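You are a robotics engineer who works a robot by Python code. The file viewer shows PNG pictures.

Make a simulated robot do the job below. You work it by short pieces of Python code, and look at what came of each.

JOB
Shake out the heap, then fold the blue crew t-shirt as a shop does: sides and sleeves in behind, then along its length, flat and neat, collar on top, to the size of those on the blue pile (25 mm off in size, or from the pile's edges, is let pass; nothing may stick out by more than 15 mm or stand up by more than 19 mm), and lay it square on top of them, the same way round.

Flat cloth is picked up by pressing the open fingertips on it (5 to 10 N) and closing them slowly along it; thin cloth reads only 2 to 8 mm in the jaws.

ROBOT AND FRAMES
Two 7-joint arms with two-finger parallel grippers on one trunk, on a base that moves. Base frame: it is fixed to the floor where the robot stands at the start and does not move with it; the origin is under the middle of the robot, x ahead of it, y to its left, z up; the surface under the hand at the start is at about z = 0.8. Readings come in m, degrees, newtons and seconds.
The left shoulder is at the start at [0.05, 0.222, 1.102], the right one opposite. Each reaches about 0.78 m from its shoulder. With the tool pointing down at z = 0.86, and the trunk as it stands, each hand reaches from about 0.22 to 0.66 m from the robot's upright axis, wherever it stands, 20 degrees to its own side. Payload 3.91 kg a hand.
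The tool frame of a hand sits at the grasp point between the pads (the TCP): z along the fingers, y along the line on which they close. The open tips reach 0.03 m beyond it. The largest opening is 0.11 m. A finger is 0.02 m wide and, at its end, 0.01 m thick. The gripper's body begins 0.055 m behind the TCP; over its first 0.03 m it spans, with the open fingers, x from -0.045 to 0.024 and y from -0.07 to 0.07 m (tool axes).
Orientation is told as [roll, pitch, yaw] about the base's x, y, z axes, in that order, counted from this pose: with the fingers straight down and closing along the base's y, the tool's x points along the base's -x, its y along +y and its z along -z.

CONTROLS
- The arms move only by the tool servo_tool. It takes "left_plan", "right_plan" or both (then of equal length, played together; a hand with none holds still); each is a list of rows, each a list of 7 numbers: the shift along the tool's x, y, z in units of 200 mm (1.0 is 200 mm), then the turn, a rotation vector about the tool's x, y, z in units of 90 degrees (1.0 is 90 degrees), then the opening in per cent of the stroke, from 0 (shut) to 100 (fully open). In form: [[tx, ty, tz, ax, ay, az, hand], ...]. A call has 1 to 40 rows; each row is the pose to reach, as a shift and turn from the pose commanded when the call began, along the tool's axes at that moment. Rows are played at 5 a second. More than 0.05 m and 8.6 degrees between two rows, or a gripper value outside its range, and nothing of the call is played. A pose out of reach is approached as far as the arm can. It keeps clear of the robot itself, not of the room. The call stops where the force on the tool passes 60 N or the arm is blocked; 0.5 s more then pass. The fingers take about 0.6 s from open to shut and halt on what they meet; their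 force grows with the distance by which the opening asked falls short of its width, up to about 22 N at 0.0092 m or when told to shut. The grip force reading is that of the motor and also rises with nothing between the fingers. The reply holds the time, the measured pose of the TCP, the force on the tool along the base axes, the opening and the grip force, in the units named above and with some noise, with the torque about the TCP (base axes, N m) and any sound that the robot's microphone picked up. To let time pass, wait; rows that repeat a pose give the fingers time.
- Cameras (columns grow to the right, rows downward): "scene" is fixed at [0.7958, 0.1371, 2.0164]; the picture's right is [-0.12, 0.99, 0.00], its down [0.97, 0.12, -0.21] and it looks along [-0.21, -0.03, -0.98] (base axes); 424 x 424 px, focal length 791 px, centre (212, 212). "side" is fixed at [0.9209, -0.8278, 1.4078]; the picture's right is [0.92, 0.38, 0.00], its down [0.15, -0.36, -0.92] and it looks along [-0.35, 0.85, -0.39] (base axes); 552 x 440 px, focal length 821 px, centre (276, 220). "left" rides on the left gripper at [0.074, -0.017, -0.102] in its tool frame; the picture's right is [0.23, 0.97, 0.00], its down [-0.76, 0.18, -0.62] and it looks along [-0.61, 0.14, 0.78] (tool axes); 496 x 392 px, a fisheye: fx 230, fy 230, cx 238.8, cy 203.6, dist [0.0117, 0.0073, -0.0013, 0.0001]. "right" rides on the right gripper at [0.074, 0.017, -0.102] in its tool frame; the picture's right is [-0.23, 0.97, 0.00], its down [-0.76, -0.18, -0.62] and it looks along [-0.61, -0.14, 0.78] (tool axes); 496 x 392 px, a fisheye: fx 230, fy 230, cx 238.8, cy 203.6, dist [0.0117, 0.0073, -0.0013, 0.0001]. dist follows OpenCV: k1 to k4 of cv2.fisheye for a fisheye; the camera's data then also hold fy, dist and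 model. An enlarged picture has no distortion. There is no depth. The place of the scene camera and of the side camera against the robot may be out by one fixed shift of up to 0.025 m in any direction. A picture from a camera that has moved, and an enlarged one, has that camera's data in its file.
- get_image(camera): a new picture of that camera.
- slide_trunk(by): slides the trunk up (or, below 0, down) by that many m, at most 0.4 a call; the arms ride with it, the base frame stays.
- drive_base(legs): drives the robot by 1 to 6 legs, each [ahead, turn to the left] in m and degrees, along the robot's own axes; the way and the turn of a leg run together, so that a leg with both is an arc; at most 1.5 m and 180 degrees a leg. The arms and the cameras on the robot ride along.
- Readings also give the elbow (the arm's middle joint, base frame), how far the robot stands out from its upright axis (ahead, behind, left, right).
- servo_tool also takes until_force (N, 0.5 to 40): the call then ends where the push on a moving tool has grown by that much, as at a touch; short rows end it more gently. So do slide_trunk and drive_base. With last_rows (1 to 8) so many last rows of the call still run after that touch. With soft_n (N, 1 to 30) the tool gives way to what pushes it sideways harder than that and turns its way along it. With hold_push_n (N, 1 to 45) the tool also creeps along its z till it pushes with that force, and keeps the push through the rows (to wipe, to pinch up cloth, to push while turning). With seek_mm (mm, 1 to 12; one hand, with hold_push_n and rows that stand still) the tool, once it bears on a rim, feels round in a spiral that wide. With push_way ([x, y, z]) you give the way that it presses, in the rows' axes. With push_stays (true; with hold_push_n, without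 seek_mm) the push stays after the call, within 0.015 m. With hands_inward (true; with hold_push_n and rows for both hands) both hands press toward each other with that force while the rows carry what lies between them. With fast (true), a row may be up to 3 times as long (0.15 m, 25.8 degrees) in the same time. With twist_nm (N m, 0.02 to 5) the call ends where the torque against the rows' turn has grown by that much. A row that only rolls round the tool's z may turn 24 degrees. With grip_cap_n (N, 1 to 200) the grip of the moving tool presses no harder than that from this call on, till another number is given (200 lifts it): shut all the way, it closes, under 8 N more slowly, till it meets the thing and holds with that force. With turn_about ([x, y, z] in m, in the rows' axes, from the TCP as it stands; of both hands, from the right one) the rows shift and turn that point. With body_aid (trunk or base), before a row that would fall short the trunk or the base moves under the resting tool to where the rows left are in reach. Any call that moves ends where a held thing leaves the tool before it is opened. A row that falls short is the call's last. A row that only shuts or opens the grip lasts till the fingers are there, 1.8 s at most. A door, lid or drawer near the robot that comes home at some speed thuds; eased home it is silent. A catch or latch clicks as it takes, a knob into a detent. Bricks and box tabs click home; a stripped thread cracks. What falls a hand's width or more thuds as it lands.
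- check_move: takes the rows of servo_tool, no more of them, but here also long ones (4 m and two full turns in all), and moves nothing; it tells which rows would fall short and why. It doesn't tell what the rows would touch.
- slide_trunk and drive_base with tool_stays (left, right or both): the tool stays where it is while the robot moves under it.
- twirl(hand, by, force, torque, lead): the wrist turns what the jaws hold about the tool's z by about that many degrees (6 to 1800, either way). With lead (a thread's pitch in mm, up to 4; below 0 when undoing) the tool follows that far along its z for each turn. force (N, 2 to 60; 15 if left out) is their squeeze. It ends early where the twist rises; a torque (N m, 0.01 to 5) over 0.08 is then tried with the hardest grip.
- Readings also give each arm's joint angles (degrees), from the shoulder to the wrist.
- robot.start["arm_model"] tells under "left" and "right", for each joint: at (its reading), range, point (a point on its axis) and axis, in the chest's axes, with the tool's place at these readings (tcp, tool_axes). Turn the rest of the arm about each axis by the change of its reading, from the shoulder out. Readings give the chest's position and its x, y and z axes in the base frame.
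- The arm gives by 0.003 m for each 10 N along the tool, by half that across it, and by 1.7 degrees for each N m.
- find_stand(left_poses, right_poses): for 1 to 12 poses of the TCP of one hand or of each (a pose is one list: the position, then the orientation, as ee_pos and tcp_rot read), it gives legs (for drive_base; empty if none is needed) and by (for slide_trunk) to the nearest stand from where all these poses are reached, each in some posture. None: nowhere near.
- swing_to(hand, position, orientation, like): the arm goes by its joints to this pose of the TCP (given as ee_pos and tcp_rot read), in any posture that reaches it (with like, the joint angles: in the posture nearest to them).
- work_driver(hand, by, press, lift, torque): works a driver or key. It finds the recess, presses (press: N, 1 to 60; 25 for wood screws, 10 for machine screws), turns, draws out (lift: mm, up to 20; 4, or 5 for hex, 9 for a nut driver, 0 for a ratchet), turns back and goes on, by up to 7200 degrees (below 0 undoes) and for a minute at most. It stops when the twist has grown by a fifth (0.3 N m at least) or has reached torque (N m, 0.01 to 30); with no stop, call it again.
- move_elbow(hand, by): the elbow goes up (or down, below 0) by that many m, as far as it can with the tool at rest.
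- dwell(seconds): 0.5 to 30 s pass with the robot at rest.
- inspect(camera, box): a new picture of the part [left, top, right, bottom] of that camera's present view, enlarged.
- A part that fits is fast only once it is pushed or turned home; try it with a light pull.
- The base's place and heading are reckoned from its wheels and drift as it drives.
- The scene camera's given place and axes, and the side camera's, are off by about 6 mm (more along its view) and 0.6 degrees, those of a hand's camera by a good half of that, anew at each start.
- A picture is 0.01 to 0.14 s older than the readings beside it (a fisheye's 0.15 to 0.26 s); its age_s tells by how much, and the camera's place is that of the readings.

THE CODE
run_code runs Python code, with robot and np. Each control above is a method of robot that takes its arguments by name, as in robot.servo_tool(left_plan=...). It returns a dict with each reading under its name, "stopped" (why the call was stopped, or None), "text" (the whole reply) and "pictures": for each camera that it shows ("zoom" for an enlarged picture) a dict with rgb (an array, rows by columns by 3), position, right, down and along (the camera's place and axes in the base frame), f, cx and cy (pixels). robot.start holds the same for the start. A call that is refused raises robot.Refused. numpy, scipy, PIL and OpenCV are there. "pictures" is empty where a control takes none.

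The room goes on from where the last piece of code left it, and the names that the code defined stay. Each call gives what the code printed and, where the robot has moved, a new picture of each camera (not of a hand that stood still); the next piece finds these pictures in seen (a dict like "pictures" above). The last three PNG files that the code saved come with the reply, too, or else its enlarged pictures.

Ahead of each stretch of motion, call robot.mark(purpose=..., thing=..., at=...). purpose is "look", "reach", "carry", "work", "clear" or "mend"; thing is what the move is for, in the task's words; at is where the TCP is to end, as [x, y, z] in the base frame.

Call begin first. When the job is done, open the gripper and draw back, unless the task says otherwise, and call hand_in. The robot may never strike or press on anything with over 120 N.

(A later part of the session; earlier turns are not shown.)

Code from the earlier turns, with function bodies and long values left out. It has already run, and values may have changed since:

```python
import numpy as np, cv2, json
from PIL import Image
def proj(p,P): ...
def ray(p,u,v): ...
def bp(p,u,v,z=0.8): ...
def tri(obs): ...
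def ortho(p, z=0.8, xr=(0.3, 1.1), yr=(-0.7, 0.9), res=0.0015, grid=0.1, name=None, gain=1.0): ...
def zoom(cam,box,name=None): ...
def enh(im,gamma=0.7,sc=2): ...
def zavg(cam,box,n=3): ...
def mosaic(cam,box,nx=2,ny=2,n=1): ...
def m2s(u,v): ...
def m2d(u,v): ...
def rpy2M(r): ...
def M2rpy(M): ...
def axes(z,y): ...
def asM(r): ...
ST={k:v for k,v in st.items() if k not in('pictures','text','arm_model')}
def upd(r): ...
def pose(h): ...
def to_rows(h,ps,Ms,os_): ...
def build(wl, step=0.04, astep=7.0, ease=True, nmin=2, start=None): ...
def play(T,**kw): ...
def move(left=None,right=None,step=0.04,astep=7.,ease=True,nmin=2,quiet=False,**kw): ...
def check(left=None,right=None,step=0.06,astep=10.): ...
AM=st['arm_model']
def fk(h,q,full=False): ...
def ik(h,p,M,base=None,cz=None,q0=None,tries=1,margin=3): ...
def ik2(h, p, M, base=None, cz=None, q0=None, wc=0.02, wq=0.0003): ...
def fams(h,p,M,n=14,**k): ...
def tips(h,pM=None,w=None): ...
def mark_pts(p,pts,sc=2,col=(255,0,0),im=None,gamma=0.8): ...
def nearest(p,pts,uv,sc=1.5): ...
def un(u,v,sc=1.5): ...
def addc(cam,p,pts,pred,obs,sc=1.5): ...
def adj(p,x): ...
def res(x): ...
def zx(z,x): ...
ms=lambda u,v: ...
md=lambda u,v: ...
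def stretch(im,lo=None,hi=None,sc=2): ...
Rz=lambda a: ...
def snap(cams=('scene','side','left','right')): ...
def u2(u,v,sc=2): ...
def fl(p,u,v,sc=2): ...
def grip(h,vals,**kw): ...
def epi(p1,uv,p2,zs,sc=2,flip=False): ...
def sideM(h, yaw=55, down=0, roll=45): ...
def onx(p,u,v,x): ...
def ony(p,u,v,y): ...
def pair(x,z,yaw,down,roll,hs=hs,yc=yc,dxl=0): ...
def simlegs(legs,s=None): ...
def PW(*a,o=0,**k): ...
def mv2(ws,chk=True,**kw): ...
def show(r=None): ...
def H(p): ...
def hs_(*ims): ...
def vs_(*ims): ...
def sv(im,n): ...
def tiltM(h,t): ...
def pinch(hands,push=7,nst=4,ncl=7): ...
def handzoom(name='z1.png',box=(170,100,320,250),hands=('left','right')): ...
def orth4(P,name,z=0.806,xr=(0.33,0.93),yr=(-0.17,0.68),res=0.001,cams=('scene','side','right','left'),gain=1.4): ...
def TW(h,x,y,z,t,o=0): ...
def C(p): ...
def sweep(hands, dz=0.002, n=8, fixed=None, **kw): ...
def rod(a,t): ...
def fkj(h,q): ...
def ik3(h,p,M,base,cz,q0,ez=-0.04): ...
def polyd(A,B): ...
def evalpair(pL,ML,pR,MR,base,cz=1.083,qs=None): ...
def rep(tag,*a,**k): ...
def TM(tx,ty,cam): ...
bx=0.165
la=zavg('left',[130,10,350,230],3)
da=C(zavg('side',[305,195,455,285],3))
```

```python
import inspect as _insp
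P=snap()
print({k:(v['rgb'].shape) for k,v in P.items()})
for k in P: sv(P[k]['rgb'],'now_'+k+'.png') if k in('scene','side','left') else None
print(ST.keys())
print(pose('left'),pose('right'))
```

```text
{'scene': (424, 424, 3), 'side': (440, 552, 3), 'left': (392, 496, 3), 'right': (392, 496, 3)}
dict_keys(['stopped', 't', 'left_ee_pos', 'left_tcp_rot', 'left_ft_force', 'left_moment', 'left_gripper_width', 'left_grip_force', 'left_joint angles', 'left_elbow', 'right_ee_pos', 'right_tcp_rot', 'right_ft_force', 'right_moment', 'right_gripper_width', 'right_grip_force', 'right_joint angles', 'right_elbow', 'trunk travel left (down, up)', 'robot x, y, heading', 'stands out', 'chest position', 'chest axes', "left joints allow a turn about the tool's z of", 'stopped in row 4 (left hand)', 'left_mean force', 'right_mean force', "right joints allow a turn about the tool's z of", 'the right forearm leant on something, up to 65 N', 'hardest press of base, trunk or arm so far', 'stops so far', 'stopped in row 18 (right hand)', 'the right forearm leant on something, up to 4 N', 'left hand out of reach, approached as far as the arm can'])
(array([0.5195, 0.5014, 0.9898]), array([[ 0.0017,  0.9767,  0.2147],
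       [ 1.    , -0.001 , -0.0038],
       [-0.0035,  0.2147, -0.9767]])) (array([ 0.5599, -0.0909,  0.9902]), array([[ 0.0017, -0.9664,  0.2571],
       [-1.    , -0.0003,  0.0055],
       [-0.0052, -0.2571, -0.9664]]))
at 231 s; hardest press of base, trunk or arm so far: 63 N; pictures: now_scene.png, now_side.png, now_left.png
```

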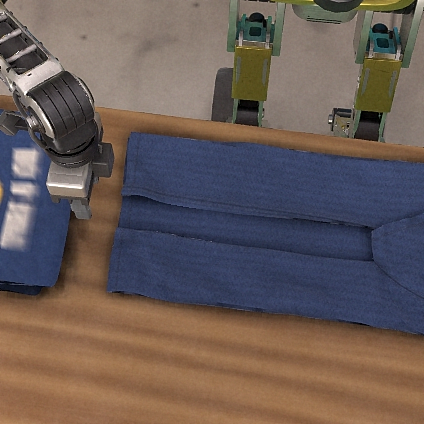

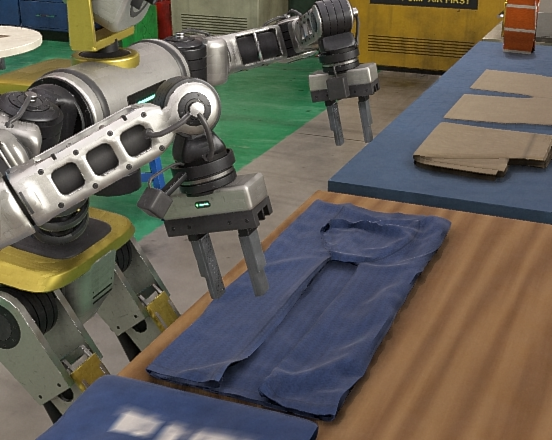

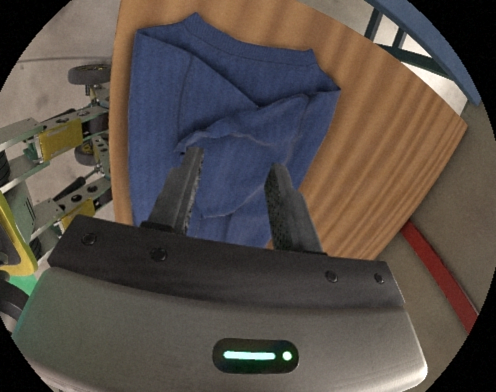

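```python
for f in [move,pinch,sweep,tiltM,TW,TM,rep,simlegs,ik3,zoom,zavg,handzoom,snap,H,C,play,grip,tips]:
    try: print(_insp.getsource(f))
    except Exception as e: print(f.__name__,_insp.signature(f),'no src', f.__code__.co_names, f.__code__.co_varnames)
z=zavg('side',[290,170,470,300],4)
print(type(z))
sv(enh(z['rgb']) if isinstance(z,dict) else z,'z_side.png')
z2=zavg('left',[120,0,360,230],4)
sv(enh(z2['rgb']),'z_left.png')
```

```text
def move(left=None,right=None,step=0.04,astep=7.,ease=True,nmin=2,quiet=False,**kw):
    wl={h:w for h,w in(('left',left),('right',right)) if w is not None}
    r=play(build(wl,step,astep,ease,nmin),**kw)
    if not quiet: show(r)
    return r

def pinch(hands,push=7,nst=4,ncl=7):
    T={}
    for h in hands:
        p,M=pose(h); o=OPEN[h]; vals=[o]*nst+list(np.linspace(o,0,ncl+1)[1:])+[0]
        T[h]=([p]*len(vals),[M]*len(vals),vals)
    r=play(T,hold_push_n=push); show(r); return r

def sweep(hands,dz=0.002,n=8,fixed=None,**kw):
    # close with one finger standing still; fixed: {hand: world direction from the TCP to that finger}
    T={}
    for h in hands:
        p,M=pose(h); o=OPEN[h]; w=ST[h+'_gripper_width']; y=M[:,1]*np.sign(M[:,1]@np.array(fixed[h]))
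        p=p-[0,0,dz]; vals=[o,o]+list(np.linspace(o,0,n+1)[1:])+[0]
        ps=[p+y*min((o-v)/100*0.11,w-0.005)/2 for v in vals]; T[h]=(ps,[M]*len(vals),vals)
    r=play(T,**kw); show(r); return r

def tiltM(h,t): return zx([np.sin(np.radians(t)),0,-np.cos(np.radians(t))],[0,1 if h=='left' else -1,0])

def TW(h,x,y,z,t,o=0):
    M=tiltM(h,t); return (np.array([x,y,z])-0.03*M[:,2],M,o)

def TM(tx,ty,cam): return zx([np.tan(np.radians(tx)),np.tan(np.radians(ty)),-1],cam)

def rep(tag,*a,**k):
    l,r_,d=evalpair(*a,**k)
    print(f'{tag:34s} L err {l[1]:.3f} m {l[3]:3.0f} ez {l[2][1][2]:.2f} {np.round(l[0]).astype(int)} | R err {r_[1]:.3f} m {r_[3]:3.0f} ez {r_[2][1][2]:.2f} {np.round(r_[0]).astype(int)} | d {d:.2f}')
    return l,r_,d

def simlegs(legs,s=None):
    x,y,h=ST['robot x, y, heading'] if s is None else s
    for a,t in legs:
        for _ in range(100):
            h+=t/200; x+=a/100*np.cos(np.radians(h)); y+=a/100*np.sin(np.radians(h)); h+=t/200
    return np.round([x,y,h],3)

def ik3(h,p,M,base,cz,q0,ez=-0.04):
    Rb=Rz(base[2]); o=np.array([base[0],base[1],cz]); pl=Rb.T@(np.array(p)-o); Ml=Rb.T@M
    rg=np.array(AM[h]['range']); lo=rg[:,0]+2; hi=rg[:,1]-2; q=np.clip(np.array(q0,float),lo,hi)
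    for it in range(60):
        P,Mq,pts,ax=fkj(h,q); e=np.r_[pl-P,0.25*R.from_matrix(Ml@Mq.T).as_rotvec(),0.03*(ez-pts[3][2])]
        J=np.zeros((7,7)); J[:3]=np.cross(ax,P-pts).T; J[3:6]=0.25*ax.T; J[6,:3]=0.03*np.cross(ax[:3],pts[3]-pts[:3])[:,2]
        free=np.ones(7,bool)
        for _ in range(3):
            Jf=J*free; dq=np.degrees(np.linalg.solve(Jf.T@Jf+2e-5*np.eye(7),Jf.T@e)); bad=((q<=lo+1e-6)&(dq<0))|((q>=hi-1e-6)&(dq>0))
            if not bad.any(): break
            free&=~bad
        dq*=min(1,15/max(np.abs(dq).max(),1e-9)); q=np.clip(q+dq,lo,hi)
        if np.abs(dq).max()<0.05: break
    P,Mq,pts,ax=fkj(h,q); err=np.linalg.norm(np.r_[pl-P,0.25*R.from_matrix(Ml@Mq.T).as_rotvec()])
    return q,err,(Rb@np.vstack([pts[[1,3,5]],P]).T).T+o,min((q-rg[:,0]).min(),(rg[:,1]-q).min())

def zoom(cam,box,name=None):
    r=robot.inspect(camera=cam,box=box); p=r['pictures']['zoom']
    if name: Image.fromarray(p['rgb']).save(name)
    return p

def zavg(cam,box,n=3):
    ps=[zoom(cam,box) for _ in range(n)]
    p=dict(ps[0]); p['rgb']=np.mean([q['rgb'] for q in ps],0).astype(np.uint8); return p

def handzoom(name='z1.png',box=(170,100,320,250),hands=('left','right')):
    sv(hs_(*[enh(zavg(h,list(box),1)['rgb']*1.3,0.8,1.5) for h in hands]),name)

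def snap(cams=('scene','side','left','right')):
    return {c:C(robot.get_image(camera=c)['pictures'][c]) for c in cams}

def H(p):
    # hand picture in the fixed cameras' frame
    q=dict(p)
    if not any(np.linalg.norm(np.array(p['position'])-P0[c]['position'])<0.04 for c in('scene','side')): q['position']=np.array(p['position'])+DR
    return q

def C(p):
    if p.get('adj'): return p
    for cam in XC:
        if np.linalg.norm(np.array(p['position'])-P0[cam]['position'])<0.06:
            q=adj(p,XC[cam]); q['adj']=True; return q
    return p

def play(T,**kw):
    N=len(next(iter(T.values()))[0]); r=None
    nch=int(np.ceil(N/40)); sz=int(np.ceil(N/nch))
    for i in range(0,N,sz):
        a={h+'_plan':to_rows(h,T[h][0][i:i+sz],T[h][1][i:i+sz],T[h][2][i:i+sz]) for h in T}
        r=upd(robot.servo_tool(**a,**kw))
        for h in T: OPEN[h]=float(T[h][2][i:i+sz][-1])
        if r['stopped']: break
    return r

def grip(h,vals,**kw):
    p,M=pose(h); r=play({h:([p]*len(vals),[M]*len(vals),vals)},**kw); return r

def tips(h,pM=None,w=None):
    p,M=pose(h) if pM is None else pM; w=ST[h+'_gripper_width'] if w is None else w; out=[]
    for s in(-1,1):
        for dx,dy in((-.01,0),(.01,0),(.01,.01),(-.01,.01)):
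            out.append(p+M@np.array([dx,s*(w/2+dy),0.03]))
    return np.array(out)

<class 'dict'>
at 231 s; hardest press of base, trunk or arm so far: 63 N; pictures: z_side.png, z_left.png
```

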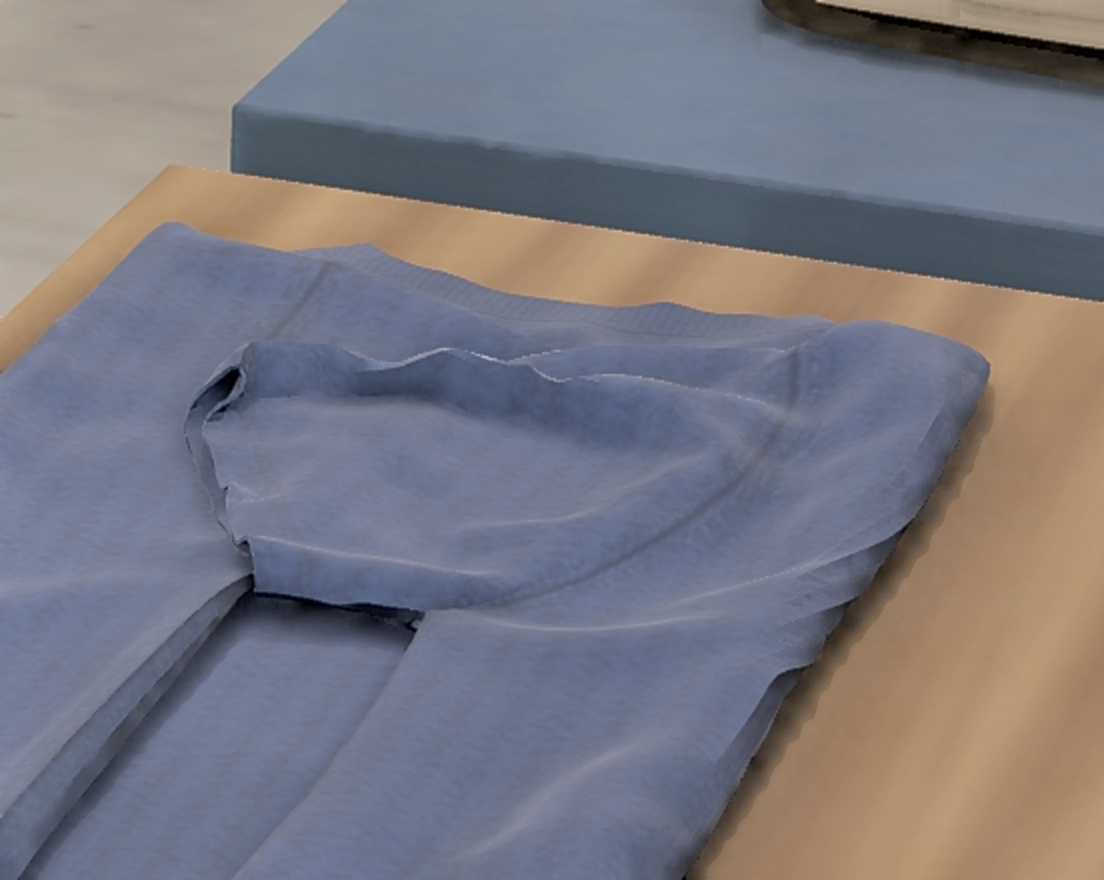

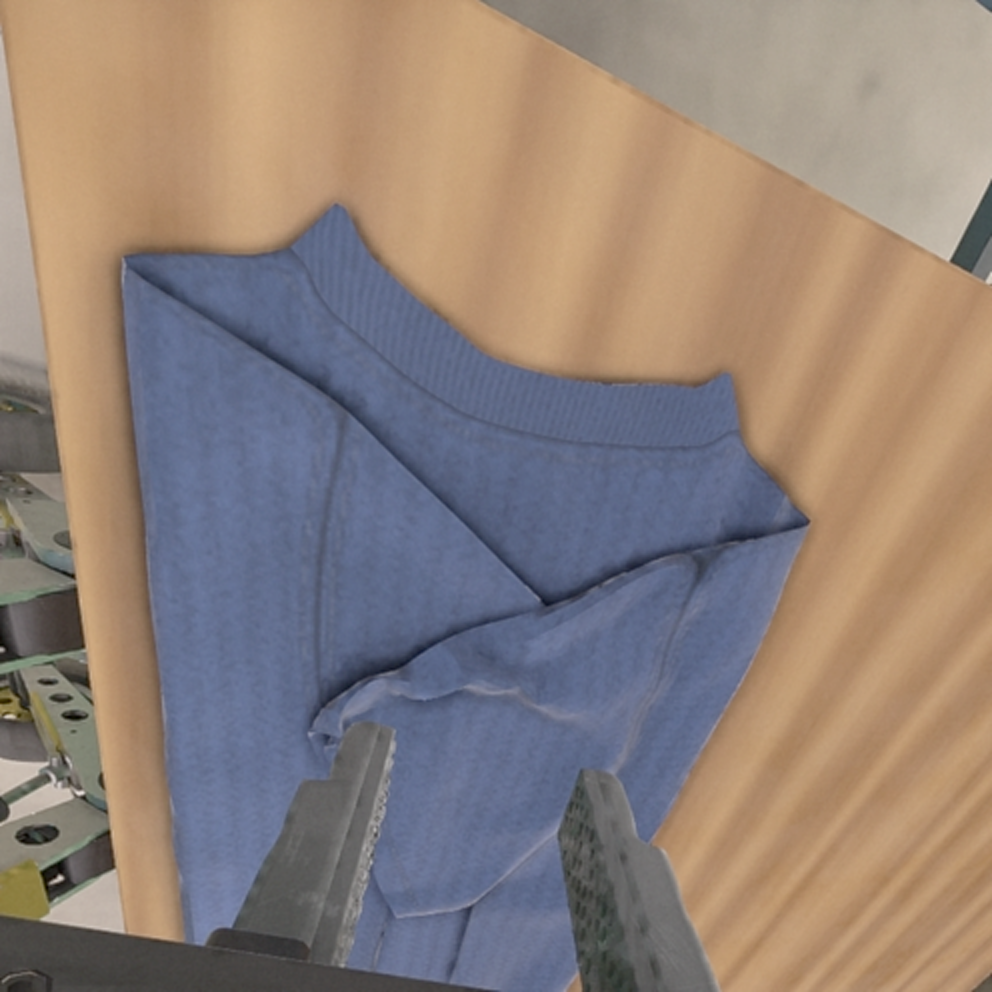

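```python
import os,glob,time
print(os.getcwd())
fs=sorted(glob.glob('*.png'),key=os.path.getmtime); print([(f,int(time.time()-os.path.getmtime(f))) for f in fs])
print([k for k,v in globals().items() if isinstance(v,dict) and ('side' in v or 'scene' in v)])
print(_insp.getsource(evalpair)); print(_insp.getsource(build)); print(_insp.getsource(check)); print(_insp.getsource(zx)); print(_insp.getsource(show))
print(ST['stands out'],ST['trunk travel left (down, up)'],ST['chest position'])
print({h:AM[h]['range'] for h in AM})
```

```text
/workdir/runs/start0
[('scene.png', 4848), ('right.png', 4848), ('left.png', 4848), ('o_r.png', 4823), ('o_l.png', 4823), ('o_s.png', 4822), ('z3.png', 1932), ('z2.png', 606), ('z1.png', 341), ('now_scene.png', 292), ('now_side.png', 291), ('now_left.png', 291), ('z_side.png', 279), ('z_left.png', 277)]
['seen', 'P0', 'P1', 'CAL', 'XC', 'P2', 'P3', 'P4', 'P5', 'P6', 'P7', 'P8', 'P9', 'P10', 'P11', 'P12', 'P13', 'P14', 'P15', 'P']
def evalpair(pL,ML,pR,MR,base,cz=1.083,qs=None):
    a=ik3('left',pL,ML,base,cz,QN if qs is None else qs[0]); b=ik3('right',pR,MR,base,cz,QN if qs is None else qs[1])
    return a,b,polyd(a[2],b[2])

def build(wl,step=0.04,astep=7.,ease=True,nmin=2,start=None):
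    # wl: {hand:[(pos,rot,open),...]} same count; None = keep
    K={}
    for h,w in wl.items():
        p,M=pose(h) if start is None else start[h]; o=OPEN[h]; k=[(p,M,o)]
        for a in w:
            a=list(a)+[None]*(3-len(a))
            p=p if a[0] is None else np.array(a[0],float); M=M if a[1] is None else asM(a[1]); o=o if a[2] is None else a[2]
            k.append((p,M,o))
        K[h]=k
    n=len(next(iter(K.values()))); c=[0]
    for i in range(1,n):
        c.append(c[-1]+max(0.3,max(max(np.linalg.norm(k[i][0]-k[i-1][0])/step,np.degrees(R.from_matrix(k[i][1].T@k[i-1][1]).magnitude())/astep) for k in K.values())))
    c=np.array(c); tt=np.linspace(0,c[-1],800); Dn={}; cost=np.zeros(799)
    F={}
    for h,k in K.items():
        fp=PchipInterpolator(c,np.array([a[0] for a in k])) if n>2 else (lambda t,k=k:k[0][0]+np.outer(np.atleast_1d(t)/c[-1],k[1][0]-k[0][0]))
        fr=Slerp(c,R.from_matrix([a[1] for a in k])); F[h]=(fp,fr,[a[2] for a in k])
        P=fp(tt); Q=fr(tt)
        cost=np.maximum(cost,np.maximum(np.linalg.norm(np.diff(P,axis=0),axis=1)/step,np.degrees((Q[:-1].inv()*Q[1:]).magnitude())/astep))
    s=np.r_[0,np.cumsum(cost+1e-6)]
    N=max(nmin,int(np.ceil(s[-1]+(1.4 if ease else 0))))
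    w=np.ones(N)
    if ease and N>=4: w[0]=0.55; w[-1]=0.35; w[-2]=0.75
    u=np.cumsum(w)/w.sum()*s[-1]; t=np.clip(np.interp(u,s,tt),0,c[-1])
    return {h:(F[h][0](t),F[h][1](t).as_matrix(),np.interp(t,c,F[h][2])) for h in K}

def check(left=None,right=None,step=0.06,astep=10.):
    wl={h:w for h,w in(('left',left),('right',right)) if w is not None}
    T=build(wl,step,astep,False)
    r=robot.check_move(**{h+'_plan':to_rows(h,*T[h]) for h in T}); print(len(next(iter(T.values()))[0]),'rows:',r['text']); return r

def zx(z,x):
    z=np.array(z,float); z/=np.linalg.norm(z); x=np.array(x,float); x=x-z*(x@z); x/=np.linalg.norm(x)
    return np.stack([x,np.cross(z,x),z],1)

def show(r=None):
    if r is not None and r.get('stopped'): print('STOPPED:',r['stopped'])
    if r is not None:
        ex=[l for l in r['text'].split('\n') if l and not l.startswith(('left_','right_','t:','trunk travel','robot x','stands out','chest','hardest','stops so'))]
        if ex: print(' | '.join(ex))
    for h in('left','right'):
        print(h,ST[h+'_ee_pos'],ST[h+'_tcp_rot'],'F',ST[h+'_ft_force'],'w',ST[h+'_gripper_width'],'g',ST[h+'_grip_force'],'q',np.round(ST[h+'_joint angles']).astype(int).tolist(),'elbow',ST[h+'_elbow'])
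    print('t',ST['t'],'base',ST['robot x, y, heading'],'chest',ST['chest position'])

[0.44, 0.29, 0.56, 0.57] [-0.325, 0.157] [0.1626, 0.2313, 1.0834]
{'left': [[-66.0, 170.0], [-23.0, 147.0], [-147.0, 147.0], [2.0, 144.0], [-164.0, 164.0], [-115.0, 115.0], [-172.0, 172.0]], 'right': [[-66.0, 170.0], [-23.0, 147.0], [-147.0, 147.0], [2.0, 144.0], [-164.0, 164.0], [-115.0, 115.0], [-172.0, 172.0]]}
at 231 s; hardest press of base, trunk or arm so far: 63 N; pictures: none, as the robot has not moved
```

```python
ims=[]
for i in range(1,16):
    Q=globals()['P%d'%i]
    if 'side' in Q: ims.append(Q['side']['rgb'])
print(len(ims))
while len(ims)%3: ims.append(np.zeros_like(ims[0]))
rows=[np.hstack(ims[i:i+3]) for i in range(0,len(ims),3)]
Image.fromarray(np.vstack(rows[:3])).save('hist1.png')
Image.fromarray(np.vstack(rows[3:])).save('hist2.png')
```

```text
15
at 231 s; hardest press of base, trunk or arm so far: 63 N; pictures: hist1.png, hist2.png
```

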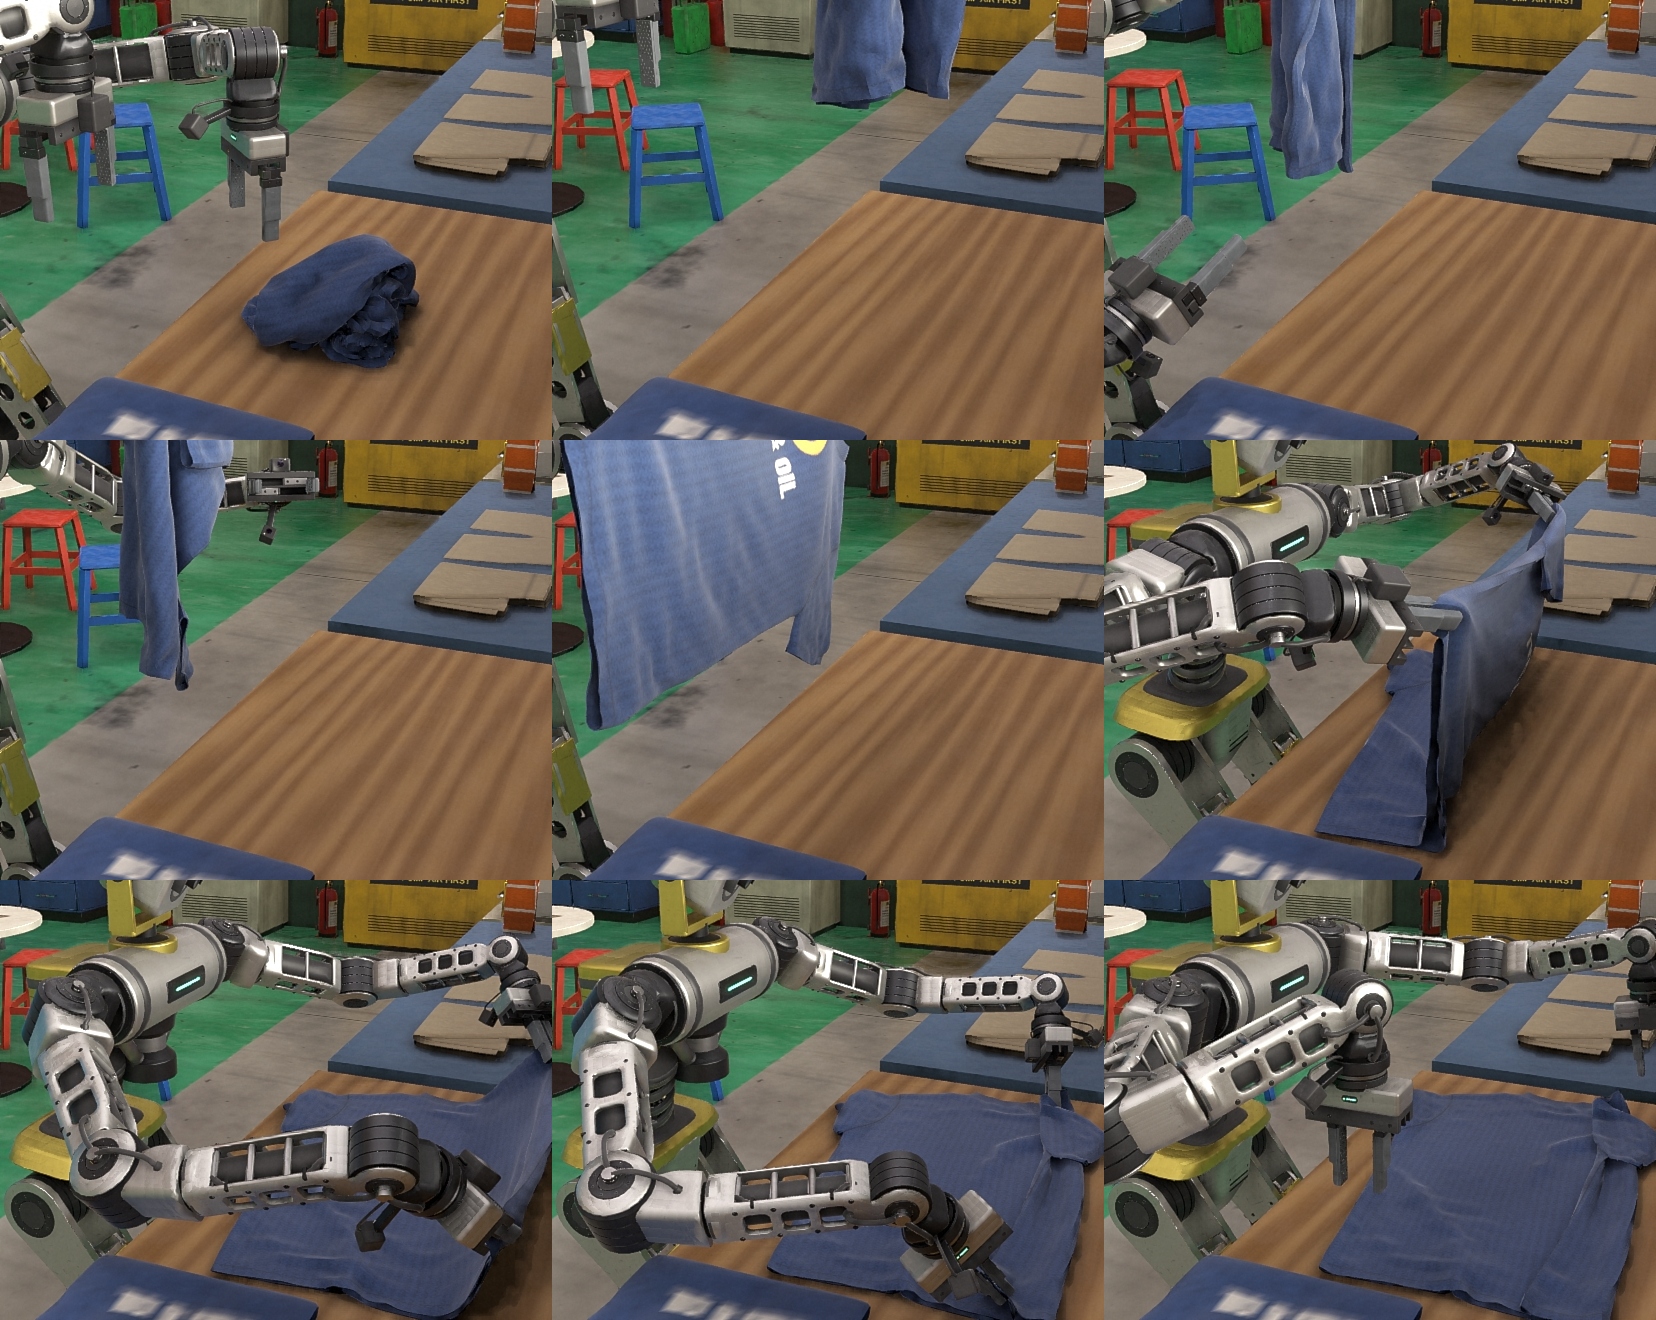

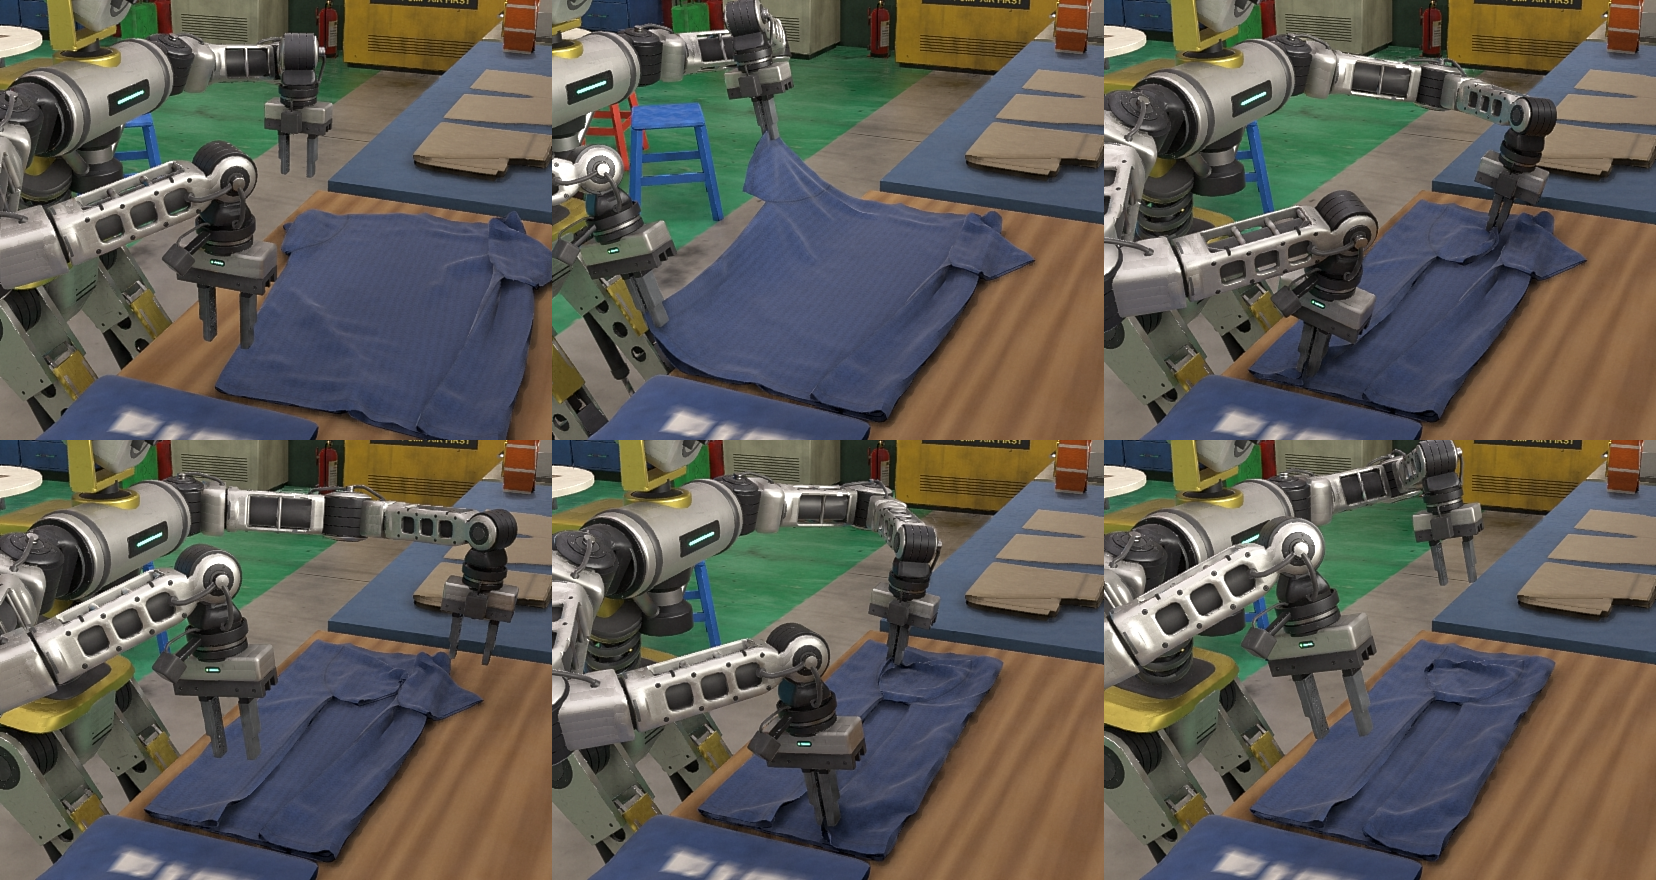

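```python
def PW(x,y,zt,tx=0,ty=0,o=0):
    M=TM(tx,ty,[-1,0,0]); return (np.array([x,y,zt])-0.03*M[:,2],M,o)
def ev(tag,y,zt,base,cz,txL=0,txR=0,ty=0,xL=0.66,xR=0.452):
    a=PW(xL,y,zt,txL,ty); b=PW(xR,y,zt,txR,ty)
    return rep(f'{tag} h{base[2]} cz{cz}',a[0],a[1],b[0],b[1],base,cz=cz)
B=(0.166,0.23)
for h in(-25,-35,-45): ev('hem',-0.05,0.80,(*B,h),1.083,ty=4)
for h in(-15,-25,-35): 
    for cz in(1.083,1.2): ev('top',0.04,1.11,(*B,h),cz,txL=25,txR=25)
for y in(0.30,0.35,0.40):
  for h in(5,0,-10,-20): ev('pinch y%.2f'%y,y,0.805,(*B,h),1.083,ty=-14)
for yb in(-0.03,-0.08):
  for h in(-45,-55,-65): 
    ev('final yb%.2f'%yb,-0.42,0.87,(0.166,yb,h),1.15)
    ev(' hang',-0.13,1.14,(0.166,yb,h),1.23,txL=20,txR=20)
```

```text
hem h-25 cz1.083                   L err 0.009 m   2 ez 1.05 [ 83 -21 -90  14  84 -87  61] | R err 0.000 m  29 ez 1.04 [ 80  44 -91 115  83 -83  46] | d 0.17
hem h-35 cz1.083                   L err 0.000 m  25 ez 1.04 [ 82   3 -87  44  82 -90  76] | R err 0.000 m  32 ez 1.04 [ 82  30 -92 105  84 -83  41] | d 0.20
hem h-45 cz1.083                   L err 0.000 m  25 ez 1.04 [ 82  22 -88  64  83 -90  87] | R err 0.000 m  31 ez 1.04 [ 82  16 -93  95  85 -84  34] | d 0.21
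top h-15 cz1.083                   L err 0.000 m   2 ez 1.17 [ 106  -11  -63   54   62 -113   71] | R err 0.000 m   2 ez 1.17 [ 108   36  -54  125  105 -113   78] | d 0.17
top h-15 cz1.2                     L err 0.000 m   2 ez 1.19 [  85   -8  -60   70   47 -113   76] | R err 0.000 m   2 ez 1.18 [  84   36  -53  141   86 -113   82] | d 0.18
top h-25 cz1.083                   L err 0.000 m   2 ez 1.19 [ 109    6  -73   68   75 -113   82] | R err 0.000 m   2 ez 1.16 [ 104   24  -53  119   99 -113   71] | d 0.18
top h-25 cz1.2                     L err 0.000 m   2 ez 1.20 [  89    9  -68   83   59 -113   88] | R err 0.000 m   2 ez 1.17 [  81   25  -55  134   80 -113   73] | d 0.19
top h-35 cz1.083                   L err 0.000 m   2 ez 1.20 [ 114   21  -80   81   83 -113   90] | R err 0.000 m   2 ez 1.15 [ 101   13  -52  112   92 -113   63] | d 0.19
top h-35 cz1.2                     L err 0.000 m   2 ez 1.22 [  93   24  -73   94   68 -113   97] | R err 0.000 m   3 ez 1.16 [  80   15  -57  126   75 -112   65] | d 0.19
pinch y0.30 h5 cz1.083             L err 0.000 m  40 ez 1.04 [ 82  21 -90  78  92 -75  51] | R err 0.000 m  16 ez 1.04 [ 83  -3 -96 100  86 -99 109] | d 0.16
pinch y0.30 h0 cz1.083             L err 0.000 m  41 ez 1.04 [ 81  29 -89  85  91 -74  54] | R err 0.000 m  15 ez 1.04 [ 82  -8 -96  96  86 -99 105] | d 0.16
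pinch y0.30 h-10 cz1.083           L err 0.000 m  42 ez 1.04 [ 79  45 -88  96  89 -73  60] | R err 0.000 m   5 ez 1.04 [  82  -18  -97   88   84 -100   97] | d 0.18
pinch y0.30 h-20 cz1.083           L err 0.000 m  38 ez 1.04 [ 75  61 -83 106  87 -73  64] | R err 0.065 m   2 ez 0.96 [  62  -21  -84   83   64 -113   93] | d 0.18
pinch y0.35 h5 cz1.083             L err 0.000 m  40 ez 1.04 [ 81  28 -89  81  93 -75  46] | R err 0.000 m  10 ez 1.04 [ 82 -13 -96  87  86 -99 106] | d 0.15
pinch y0.35 h0 cz1.083             L err 0.000 m  40 ez 1.04 [ 81  37 -88  87  92 -75  49] | R err 0.000 m   5 ez 1.04 [ 82 -18 -96  83  86 -99 102] | d 0.15
pinch y0.35 h-10 cz1.083           L err 0.000 m  41 ez 1.04 [ 78  53 -86  98  90 -74  54] | R err 0.063 m   2 ez 0.96 [  63  -21  -82   79   65 -113   98] | d 0.17
pinch y0.35 h-20 cz1.083           L err 0.000 m  36 ez 1.04 [ 69  69 -77 108  89 -74  57] | R err 0.092 m   2 ez 0.99 [  71  -21  -90   84   75 -103   98] | d 0.20
pinch y0.40 h5 cz1.083             L err 0.000 m  39 ez 1.04 [ 81  35 -88  82  94 -76  41] | R err 0.015 m   2 ez 0.99 [  70  -21  -84   74   70 -111  100] | d 0.13
pinch y0.40 h0 cz1.083             L err 0.000 m  39 ez 1.04 [ 80  43 -87  88  93 -76  43] | R err 0.040 m   2 ez 0.97 [  65  -21  -81   76   65 -113   99] | d 0.15
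pinch y0.40 h-10 cz1.083           L err 0.000 m  40 ez 1.04 [ 75  60 -83  99  91 -75  47] | R err 0.166 m   2 ez 0.99 [  69  -21  -86   70   75 -112  110] | d 0.16
pinch y0.40 h-20 cz1.083           L err 0.000 m  36 ez 1.04 [ 59  76 -66 108  90 -75  49] | R err 0.224 m   2 ez 0.94 [  58  -21  -81   73   66 -113  111] | d 0.20
final yb-0.03 h-45 cz1.15          L err 0.013 m  17 ez 1.10 [ 79  -6 -62  19  58 -89  68] | R err 0.000 m  28 ez 1.11 [ 82  23 -90  86  83 -87  18] | d 0.19
 hang h-45 cz1.23                  L err 0.000 m   2 ez 1.25 [  96   57  -73  118   83 -113  101] | R err 0.000 m   2 ez 1.21 [  83  -12  -63  111   73 -113   68] | d 0.20
final yb-0.03 h-55 cz1.15          L err 0.000 m  28 ez 1.11 [ 82  17 -84  44  82 -87  82] | R err 0.000 m  28 ez 1.11 [ 82   8 -90  73  83 -87  10] | d 0.20
 hang h-55 cz1.23                  L err 0.000 m   2 ez 1.26 [ 102   73  -78  126   87 -113  104] | R err 0.000 m   2 ez 1.19 [  81  -21  -62  105   69 -113   59] | d 0.19
final yb-0.03 h-65 cz1.15          L err 0.000 m  28 ez 1.11 [ 80  38 -84  63  83 -87  90] | R err 0.000 m  15 ez 1.11 [ 82  -8 -90  57  83 -87   1] | d 0.21
 hang h-65 cz1.23                  L err 0.000 m   2 ez 1.26 [  17   93   10  133   91 -113  103] | R err 0.000 m   2 ez 1.28 [100 -21 -72  99  85 -91  56] | d 0.15
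final yb-0.08 h-45 cz1.15          L err 0.000 m  28 ez 1.11 [ 82  11 -85  46  82 -87  80] | R err 0.000 m  28 ez 1.11 [ 82  20 -91  91  82 -87  27] | d 0.20
 hang h-45 cz1.23                  L err 0.000 m   2 ez 1.25 [  95   67  -70  125   85 -113   98] | R err 0.000 m   2 ez 1.21 [  85  -20  -65  107   72 -113   73] | d 0.18
final yb-0.08 h-55 cz1.15          L err 0.000 m  28 ez 1.11 [ 81  30 -86  65  83 -87  89] | R err 0.000 m  28 ez 1.11 [ 82   6 -91  80  83 -87  19] | d 0.21
 hang h-55 cz1.23                  L err 0.000 m   2 ez 1.25 [ 107   84  -80  132   89 -113   99] | R err 0.000 m   2 ez 1.30 [103 -21 -73 102  86 -92  69] | d 0.14
final yb-0.08 h-65 cz1.15          L err 0.000 m  28 ez 1.11 [ 78  48 -83  79  83 -87  95] | R err 0.000 m  14 ez 1.11 [ 82  -9 -92  67  83 -87  11] | d 0.21
 hang h-65 cz1.23                  L err 0.000 m   2 ez 1.24 [  86  102  -56  138   93 -113   97] | R err 0.021 m   2 ez 1.40 [128 -21 -83  99 105 -65  62] | d 0.11
at 231 s; hardest press of base, trunk or arm so far: 63 N; pictures: none, as the robot has not moved
```

```python
zl=H(z2)
o1=ortho(zl,0.815,(0.41,0.72),(0.30,0.63),0.0004,0.05,gain=1.5)
zs=C(z); o2=ortho(zs,0.815,(0.41,0.72),(0.30,0.63),0.0004,0.05,gain=1.5)
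sv(hs_(np.array(o1),np.array(o2)),'z1.png')
zh=C(zavg('scene',[80,110,280,320],5)); zsd=C(zavg('side',[130,290,370,440],4)); zr=H(zavg('right',[100,150,400,392],3))
sv(hs_(enh(zh['rgb']*1.2),enh(zsd['rgb']*1.2)),'z2.png')
sv(P['right']['rgb'],'z3.png')
```

```text
at 231 s; hardest press of base, trunk or arm so far: 63 N; pictures: z1.png, z2.png, z3.png
```

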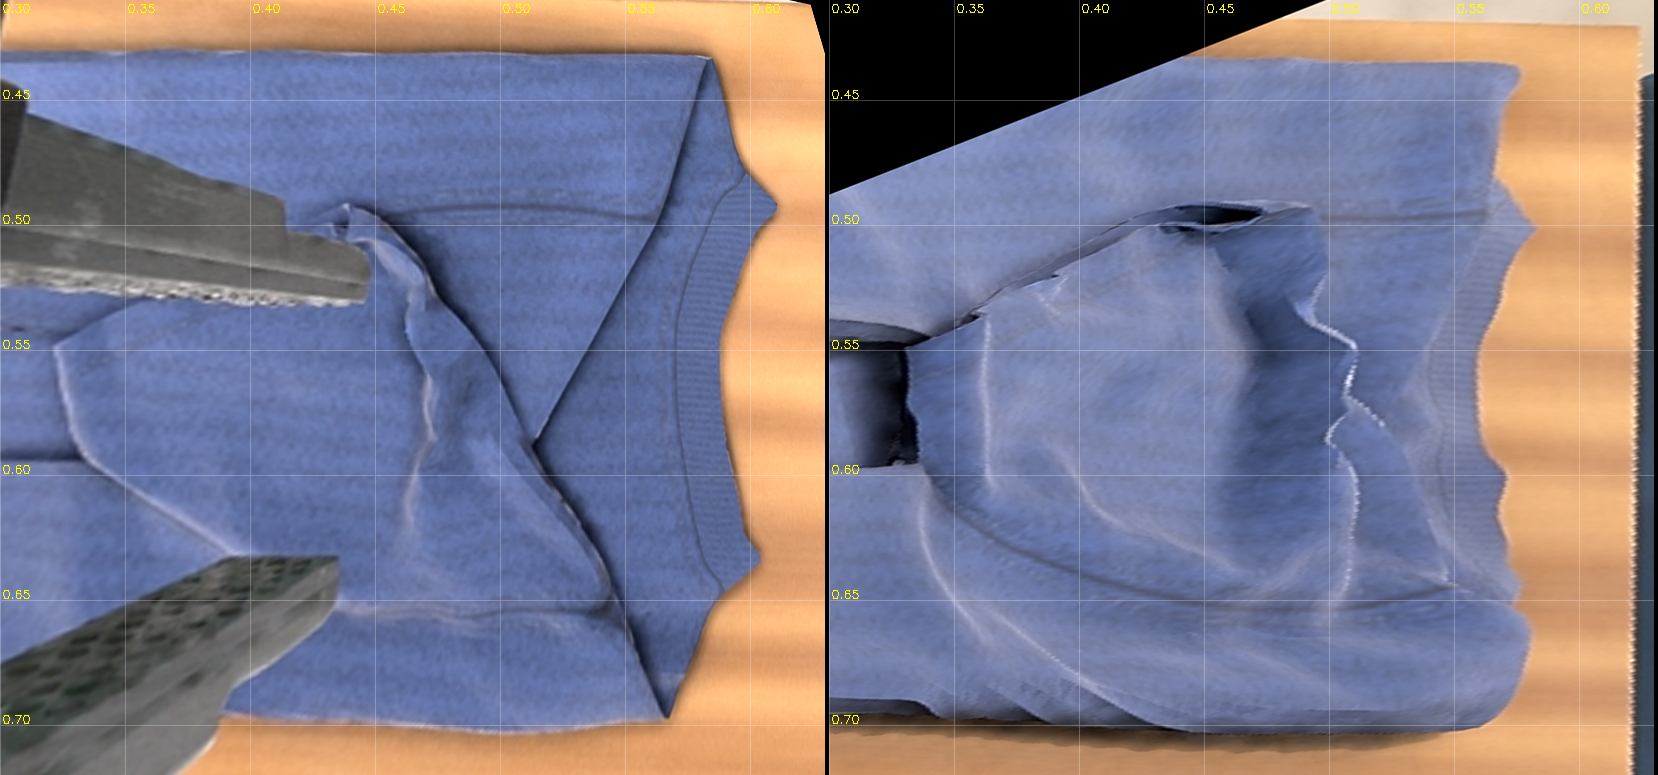

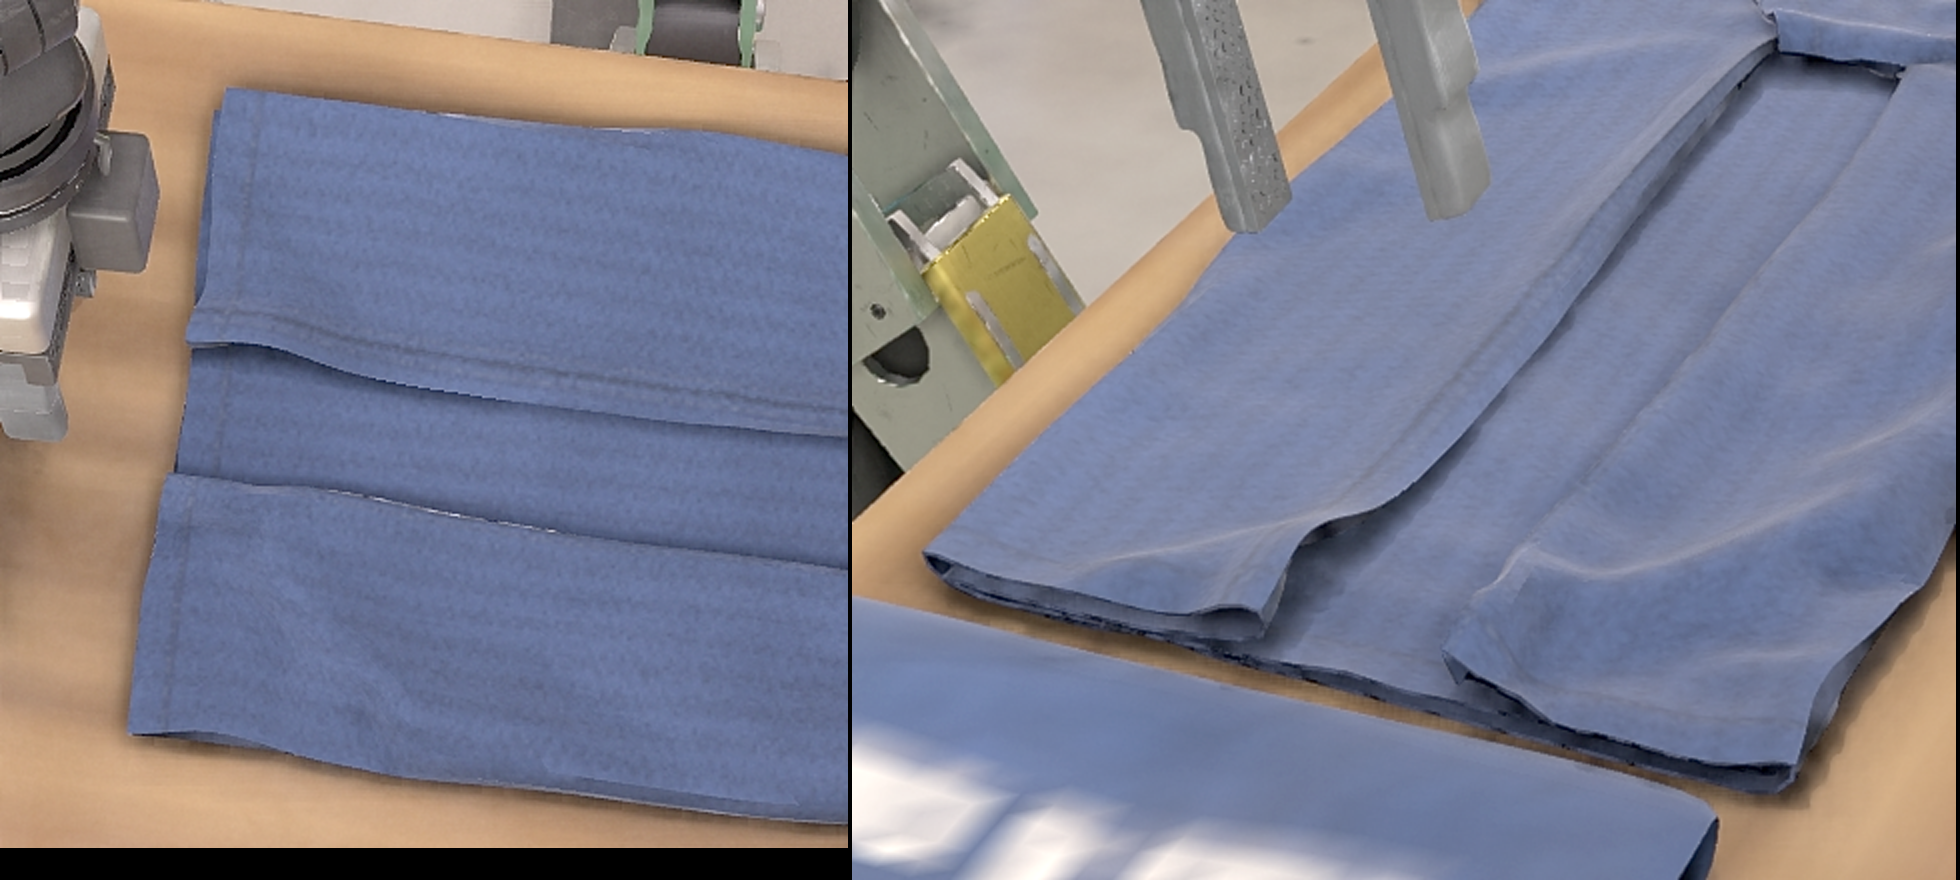

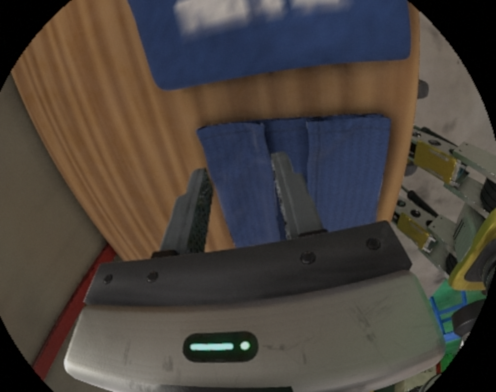

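```python
robot.mark(purpose='reach',thing='wrinkle in the t-shirt sleeve',at=[0.546,0.425,0.84])
M=tiltM('left',0)
r=move(left=[([0.543,0.432,0.89],M,45),([0.546,0.425,0.856],M,45)])
p,_=pose('left')
r=play({'left':([p-[0,0,0.003*i] for i in range(1,9)],[M]*8,[45]*8)},until_force=6); show(r)
print(ST.get('left_mean force'))
```

```text
left joints allow a turn about the tool's z of: [140.0, -200.0]
left [0.546, 0.4247, 0.8557] [-0.1, 0.0, -90.0] F [-0.6, -0.8, 1.8] w 0.0496 g 0.0 q [76, 52, -82, 118, 82, -92, -25] elbow [0.406, 0.677, 1.04]
right [0.5601, -0.0909, 0.9898] [-14.9, -0.3, 90.1] F [-1.3, -0.1, 0.0] w 0.0452 g 0.0 q [70, 72, -48, 120, 86, -102, -47] elbow [0.315, -0.27, 1.06]
t 232.3 base [0.166, 0.2302, -0.0] chest [0.1627, 0.2312, 1.0833]
STOPPED: stopped in row 8 (left hand): the force on the tool changed by as much as was asked; the commanded pose now lies on the row's line, as far along as the tool got
left joints allow a turn about the tool's z of: [140.0, -200.0] | stopped in row 8 (left hand): the force on the tool changed by as much as was asked; the commanded pose now lies on the row's line, as far along as the tool got
left [0.5464, 0.4247, 0.8372] [0.0, 0.0, -90.0] F [-1.9, -1.0, 1.9] w 0.0496 g 0.0 q [74, 52, -83, 117, 79, -90, -26] elbow [0.405, 0.676, 1.032]
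right [0.5598, -0.091, 0.9897] [-14.9, -0.3, 90.1] F [-1.2, -0.3, 0.2] w 0.0452 g 0.1 q [70, 72, -48, 120, 86, -102, -47] elbow [0.315, -0.27, 1.06]
t 234.7 base [0.166, 0.2302, -0.0] chest [0.1625, 0.2312, 1.0832]
[-2.64, -1.59, 5.49]
at 235 s; hardest press of base, trunk or arm so far: 63 N; pictures: scene, left, side
```

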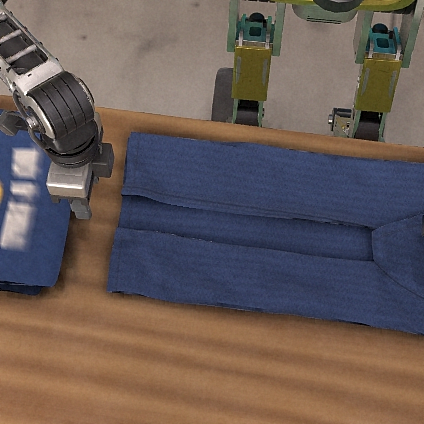

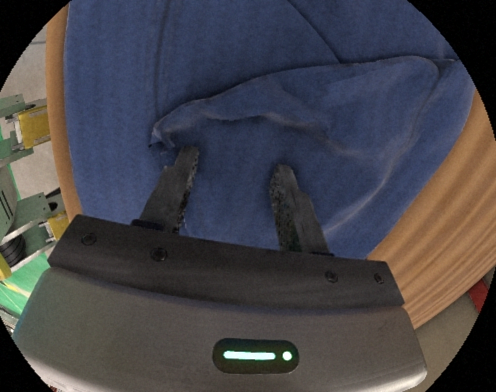

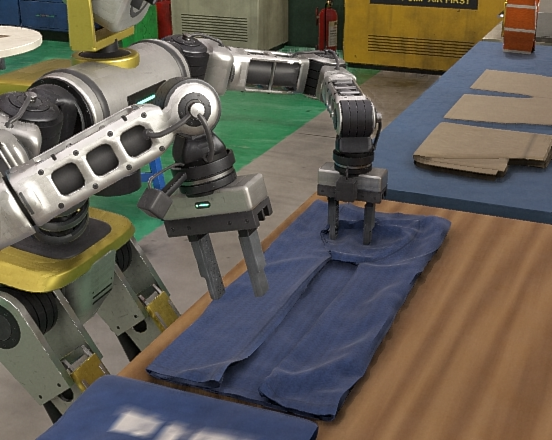

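```python
robot.mark(purpose='work',thing='smooth the t-shirt sleeve',at=[0.54,0.515,0.90])
M=tiltM('left',0)
r=move(left=[([0.546,0.44,0.8425],M,45),([0.543,0.475,0.843],M,45),([0.539,0.505,0.845],M,45),([0.538,0.52,0.865],M,45),([0.55,0.50,0.93],M,45)],step=0.014)
z=C(zavg('side',[290,170,470,300],3)); z2=H(zavg('left',[100,0,400,260],3))
sv(hs_(enh(z['rgb']),enh(z2['rgb']*1.2)),'z1.png')
```

```text
left joints allow a turn about the tool's z of: [130.0, -210.0]
left [0.5493, 0.4994, 0.9291] [-0.1, -0.1, -90.0] F [-2.4, 1.9, 0.0] w 0.0496 g 0.0 q [82, 64, -73, 117, 91, -100, -38] elbow [0.361, 0.712, 1.069]
right [0.5601, -0.091, 0.9897] [-14.8, -0.3, 90.1] F [-1.2, -0.3, 0.2] w 0.0452 g 0.1 q [70, 72, -48, 120, 86, -102, -47] elbow [0.315, -0.27, 1.06]
t 237.9 base [0.166, 0.2302, -0.0] chest [0.1627, 0.2312, 1.0832]
at 238 s; hardest press of base, trunk or arm so far: 63 N; pictures: scene, left, side
```

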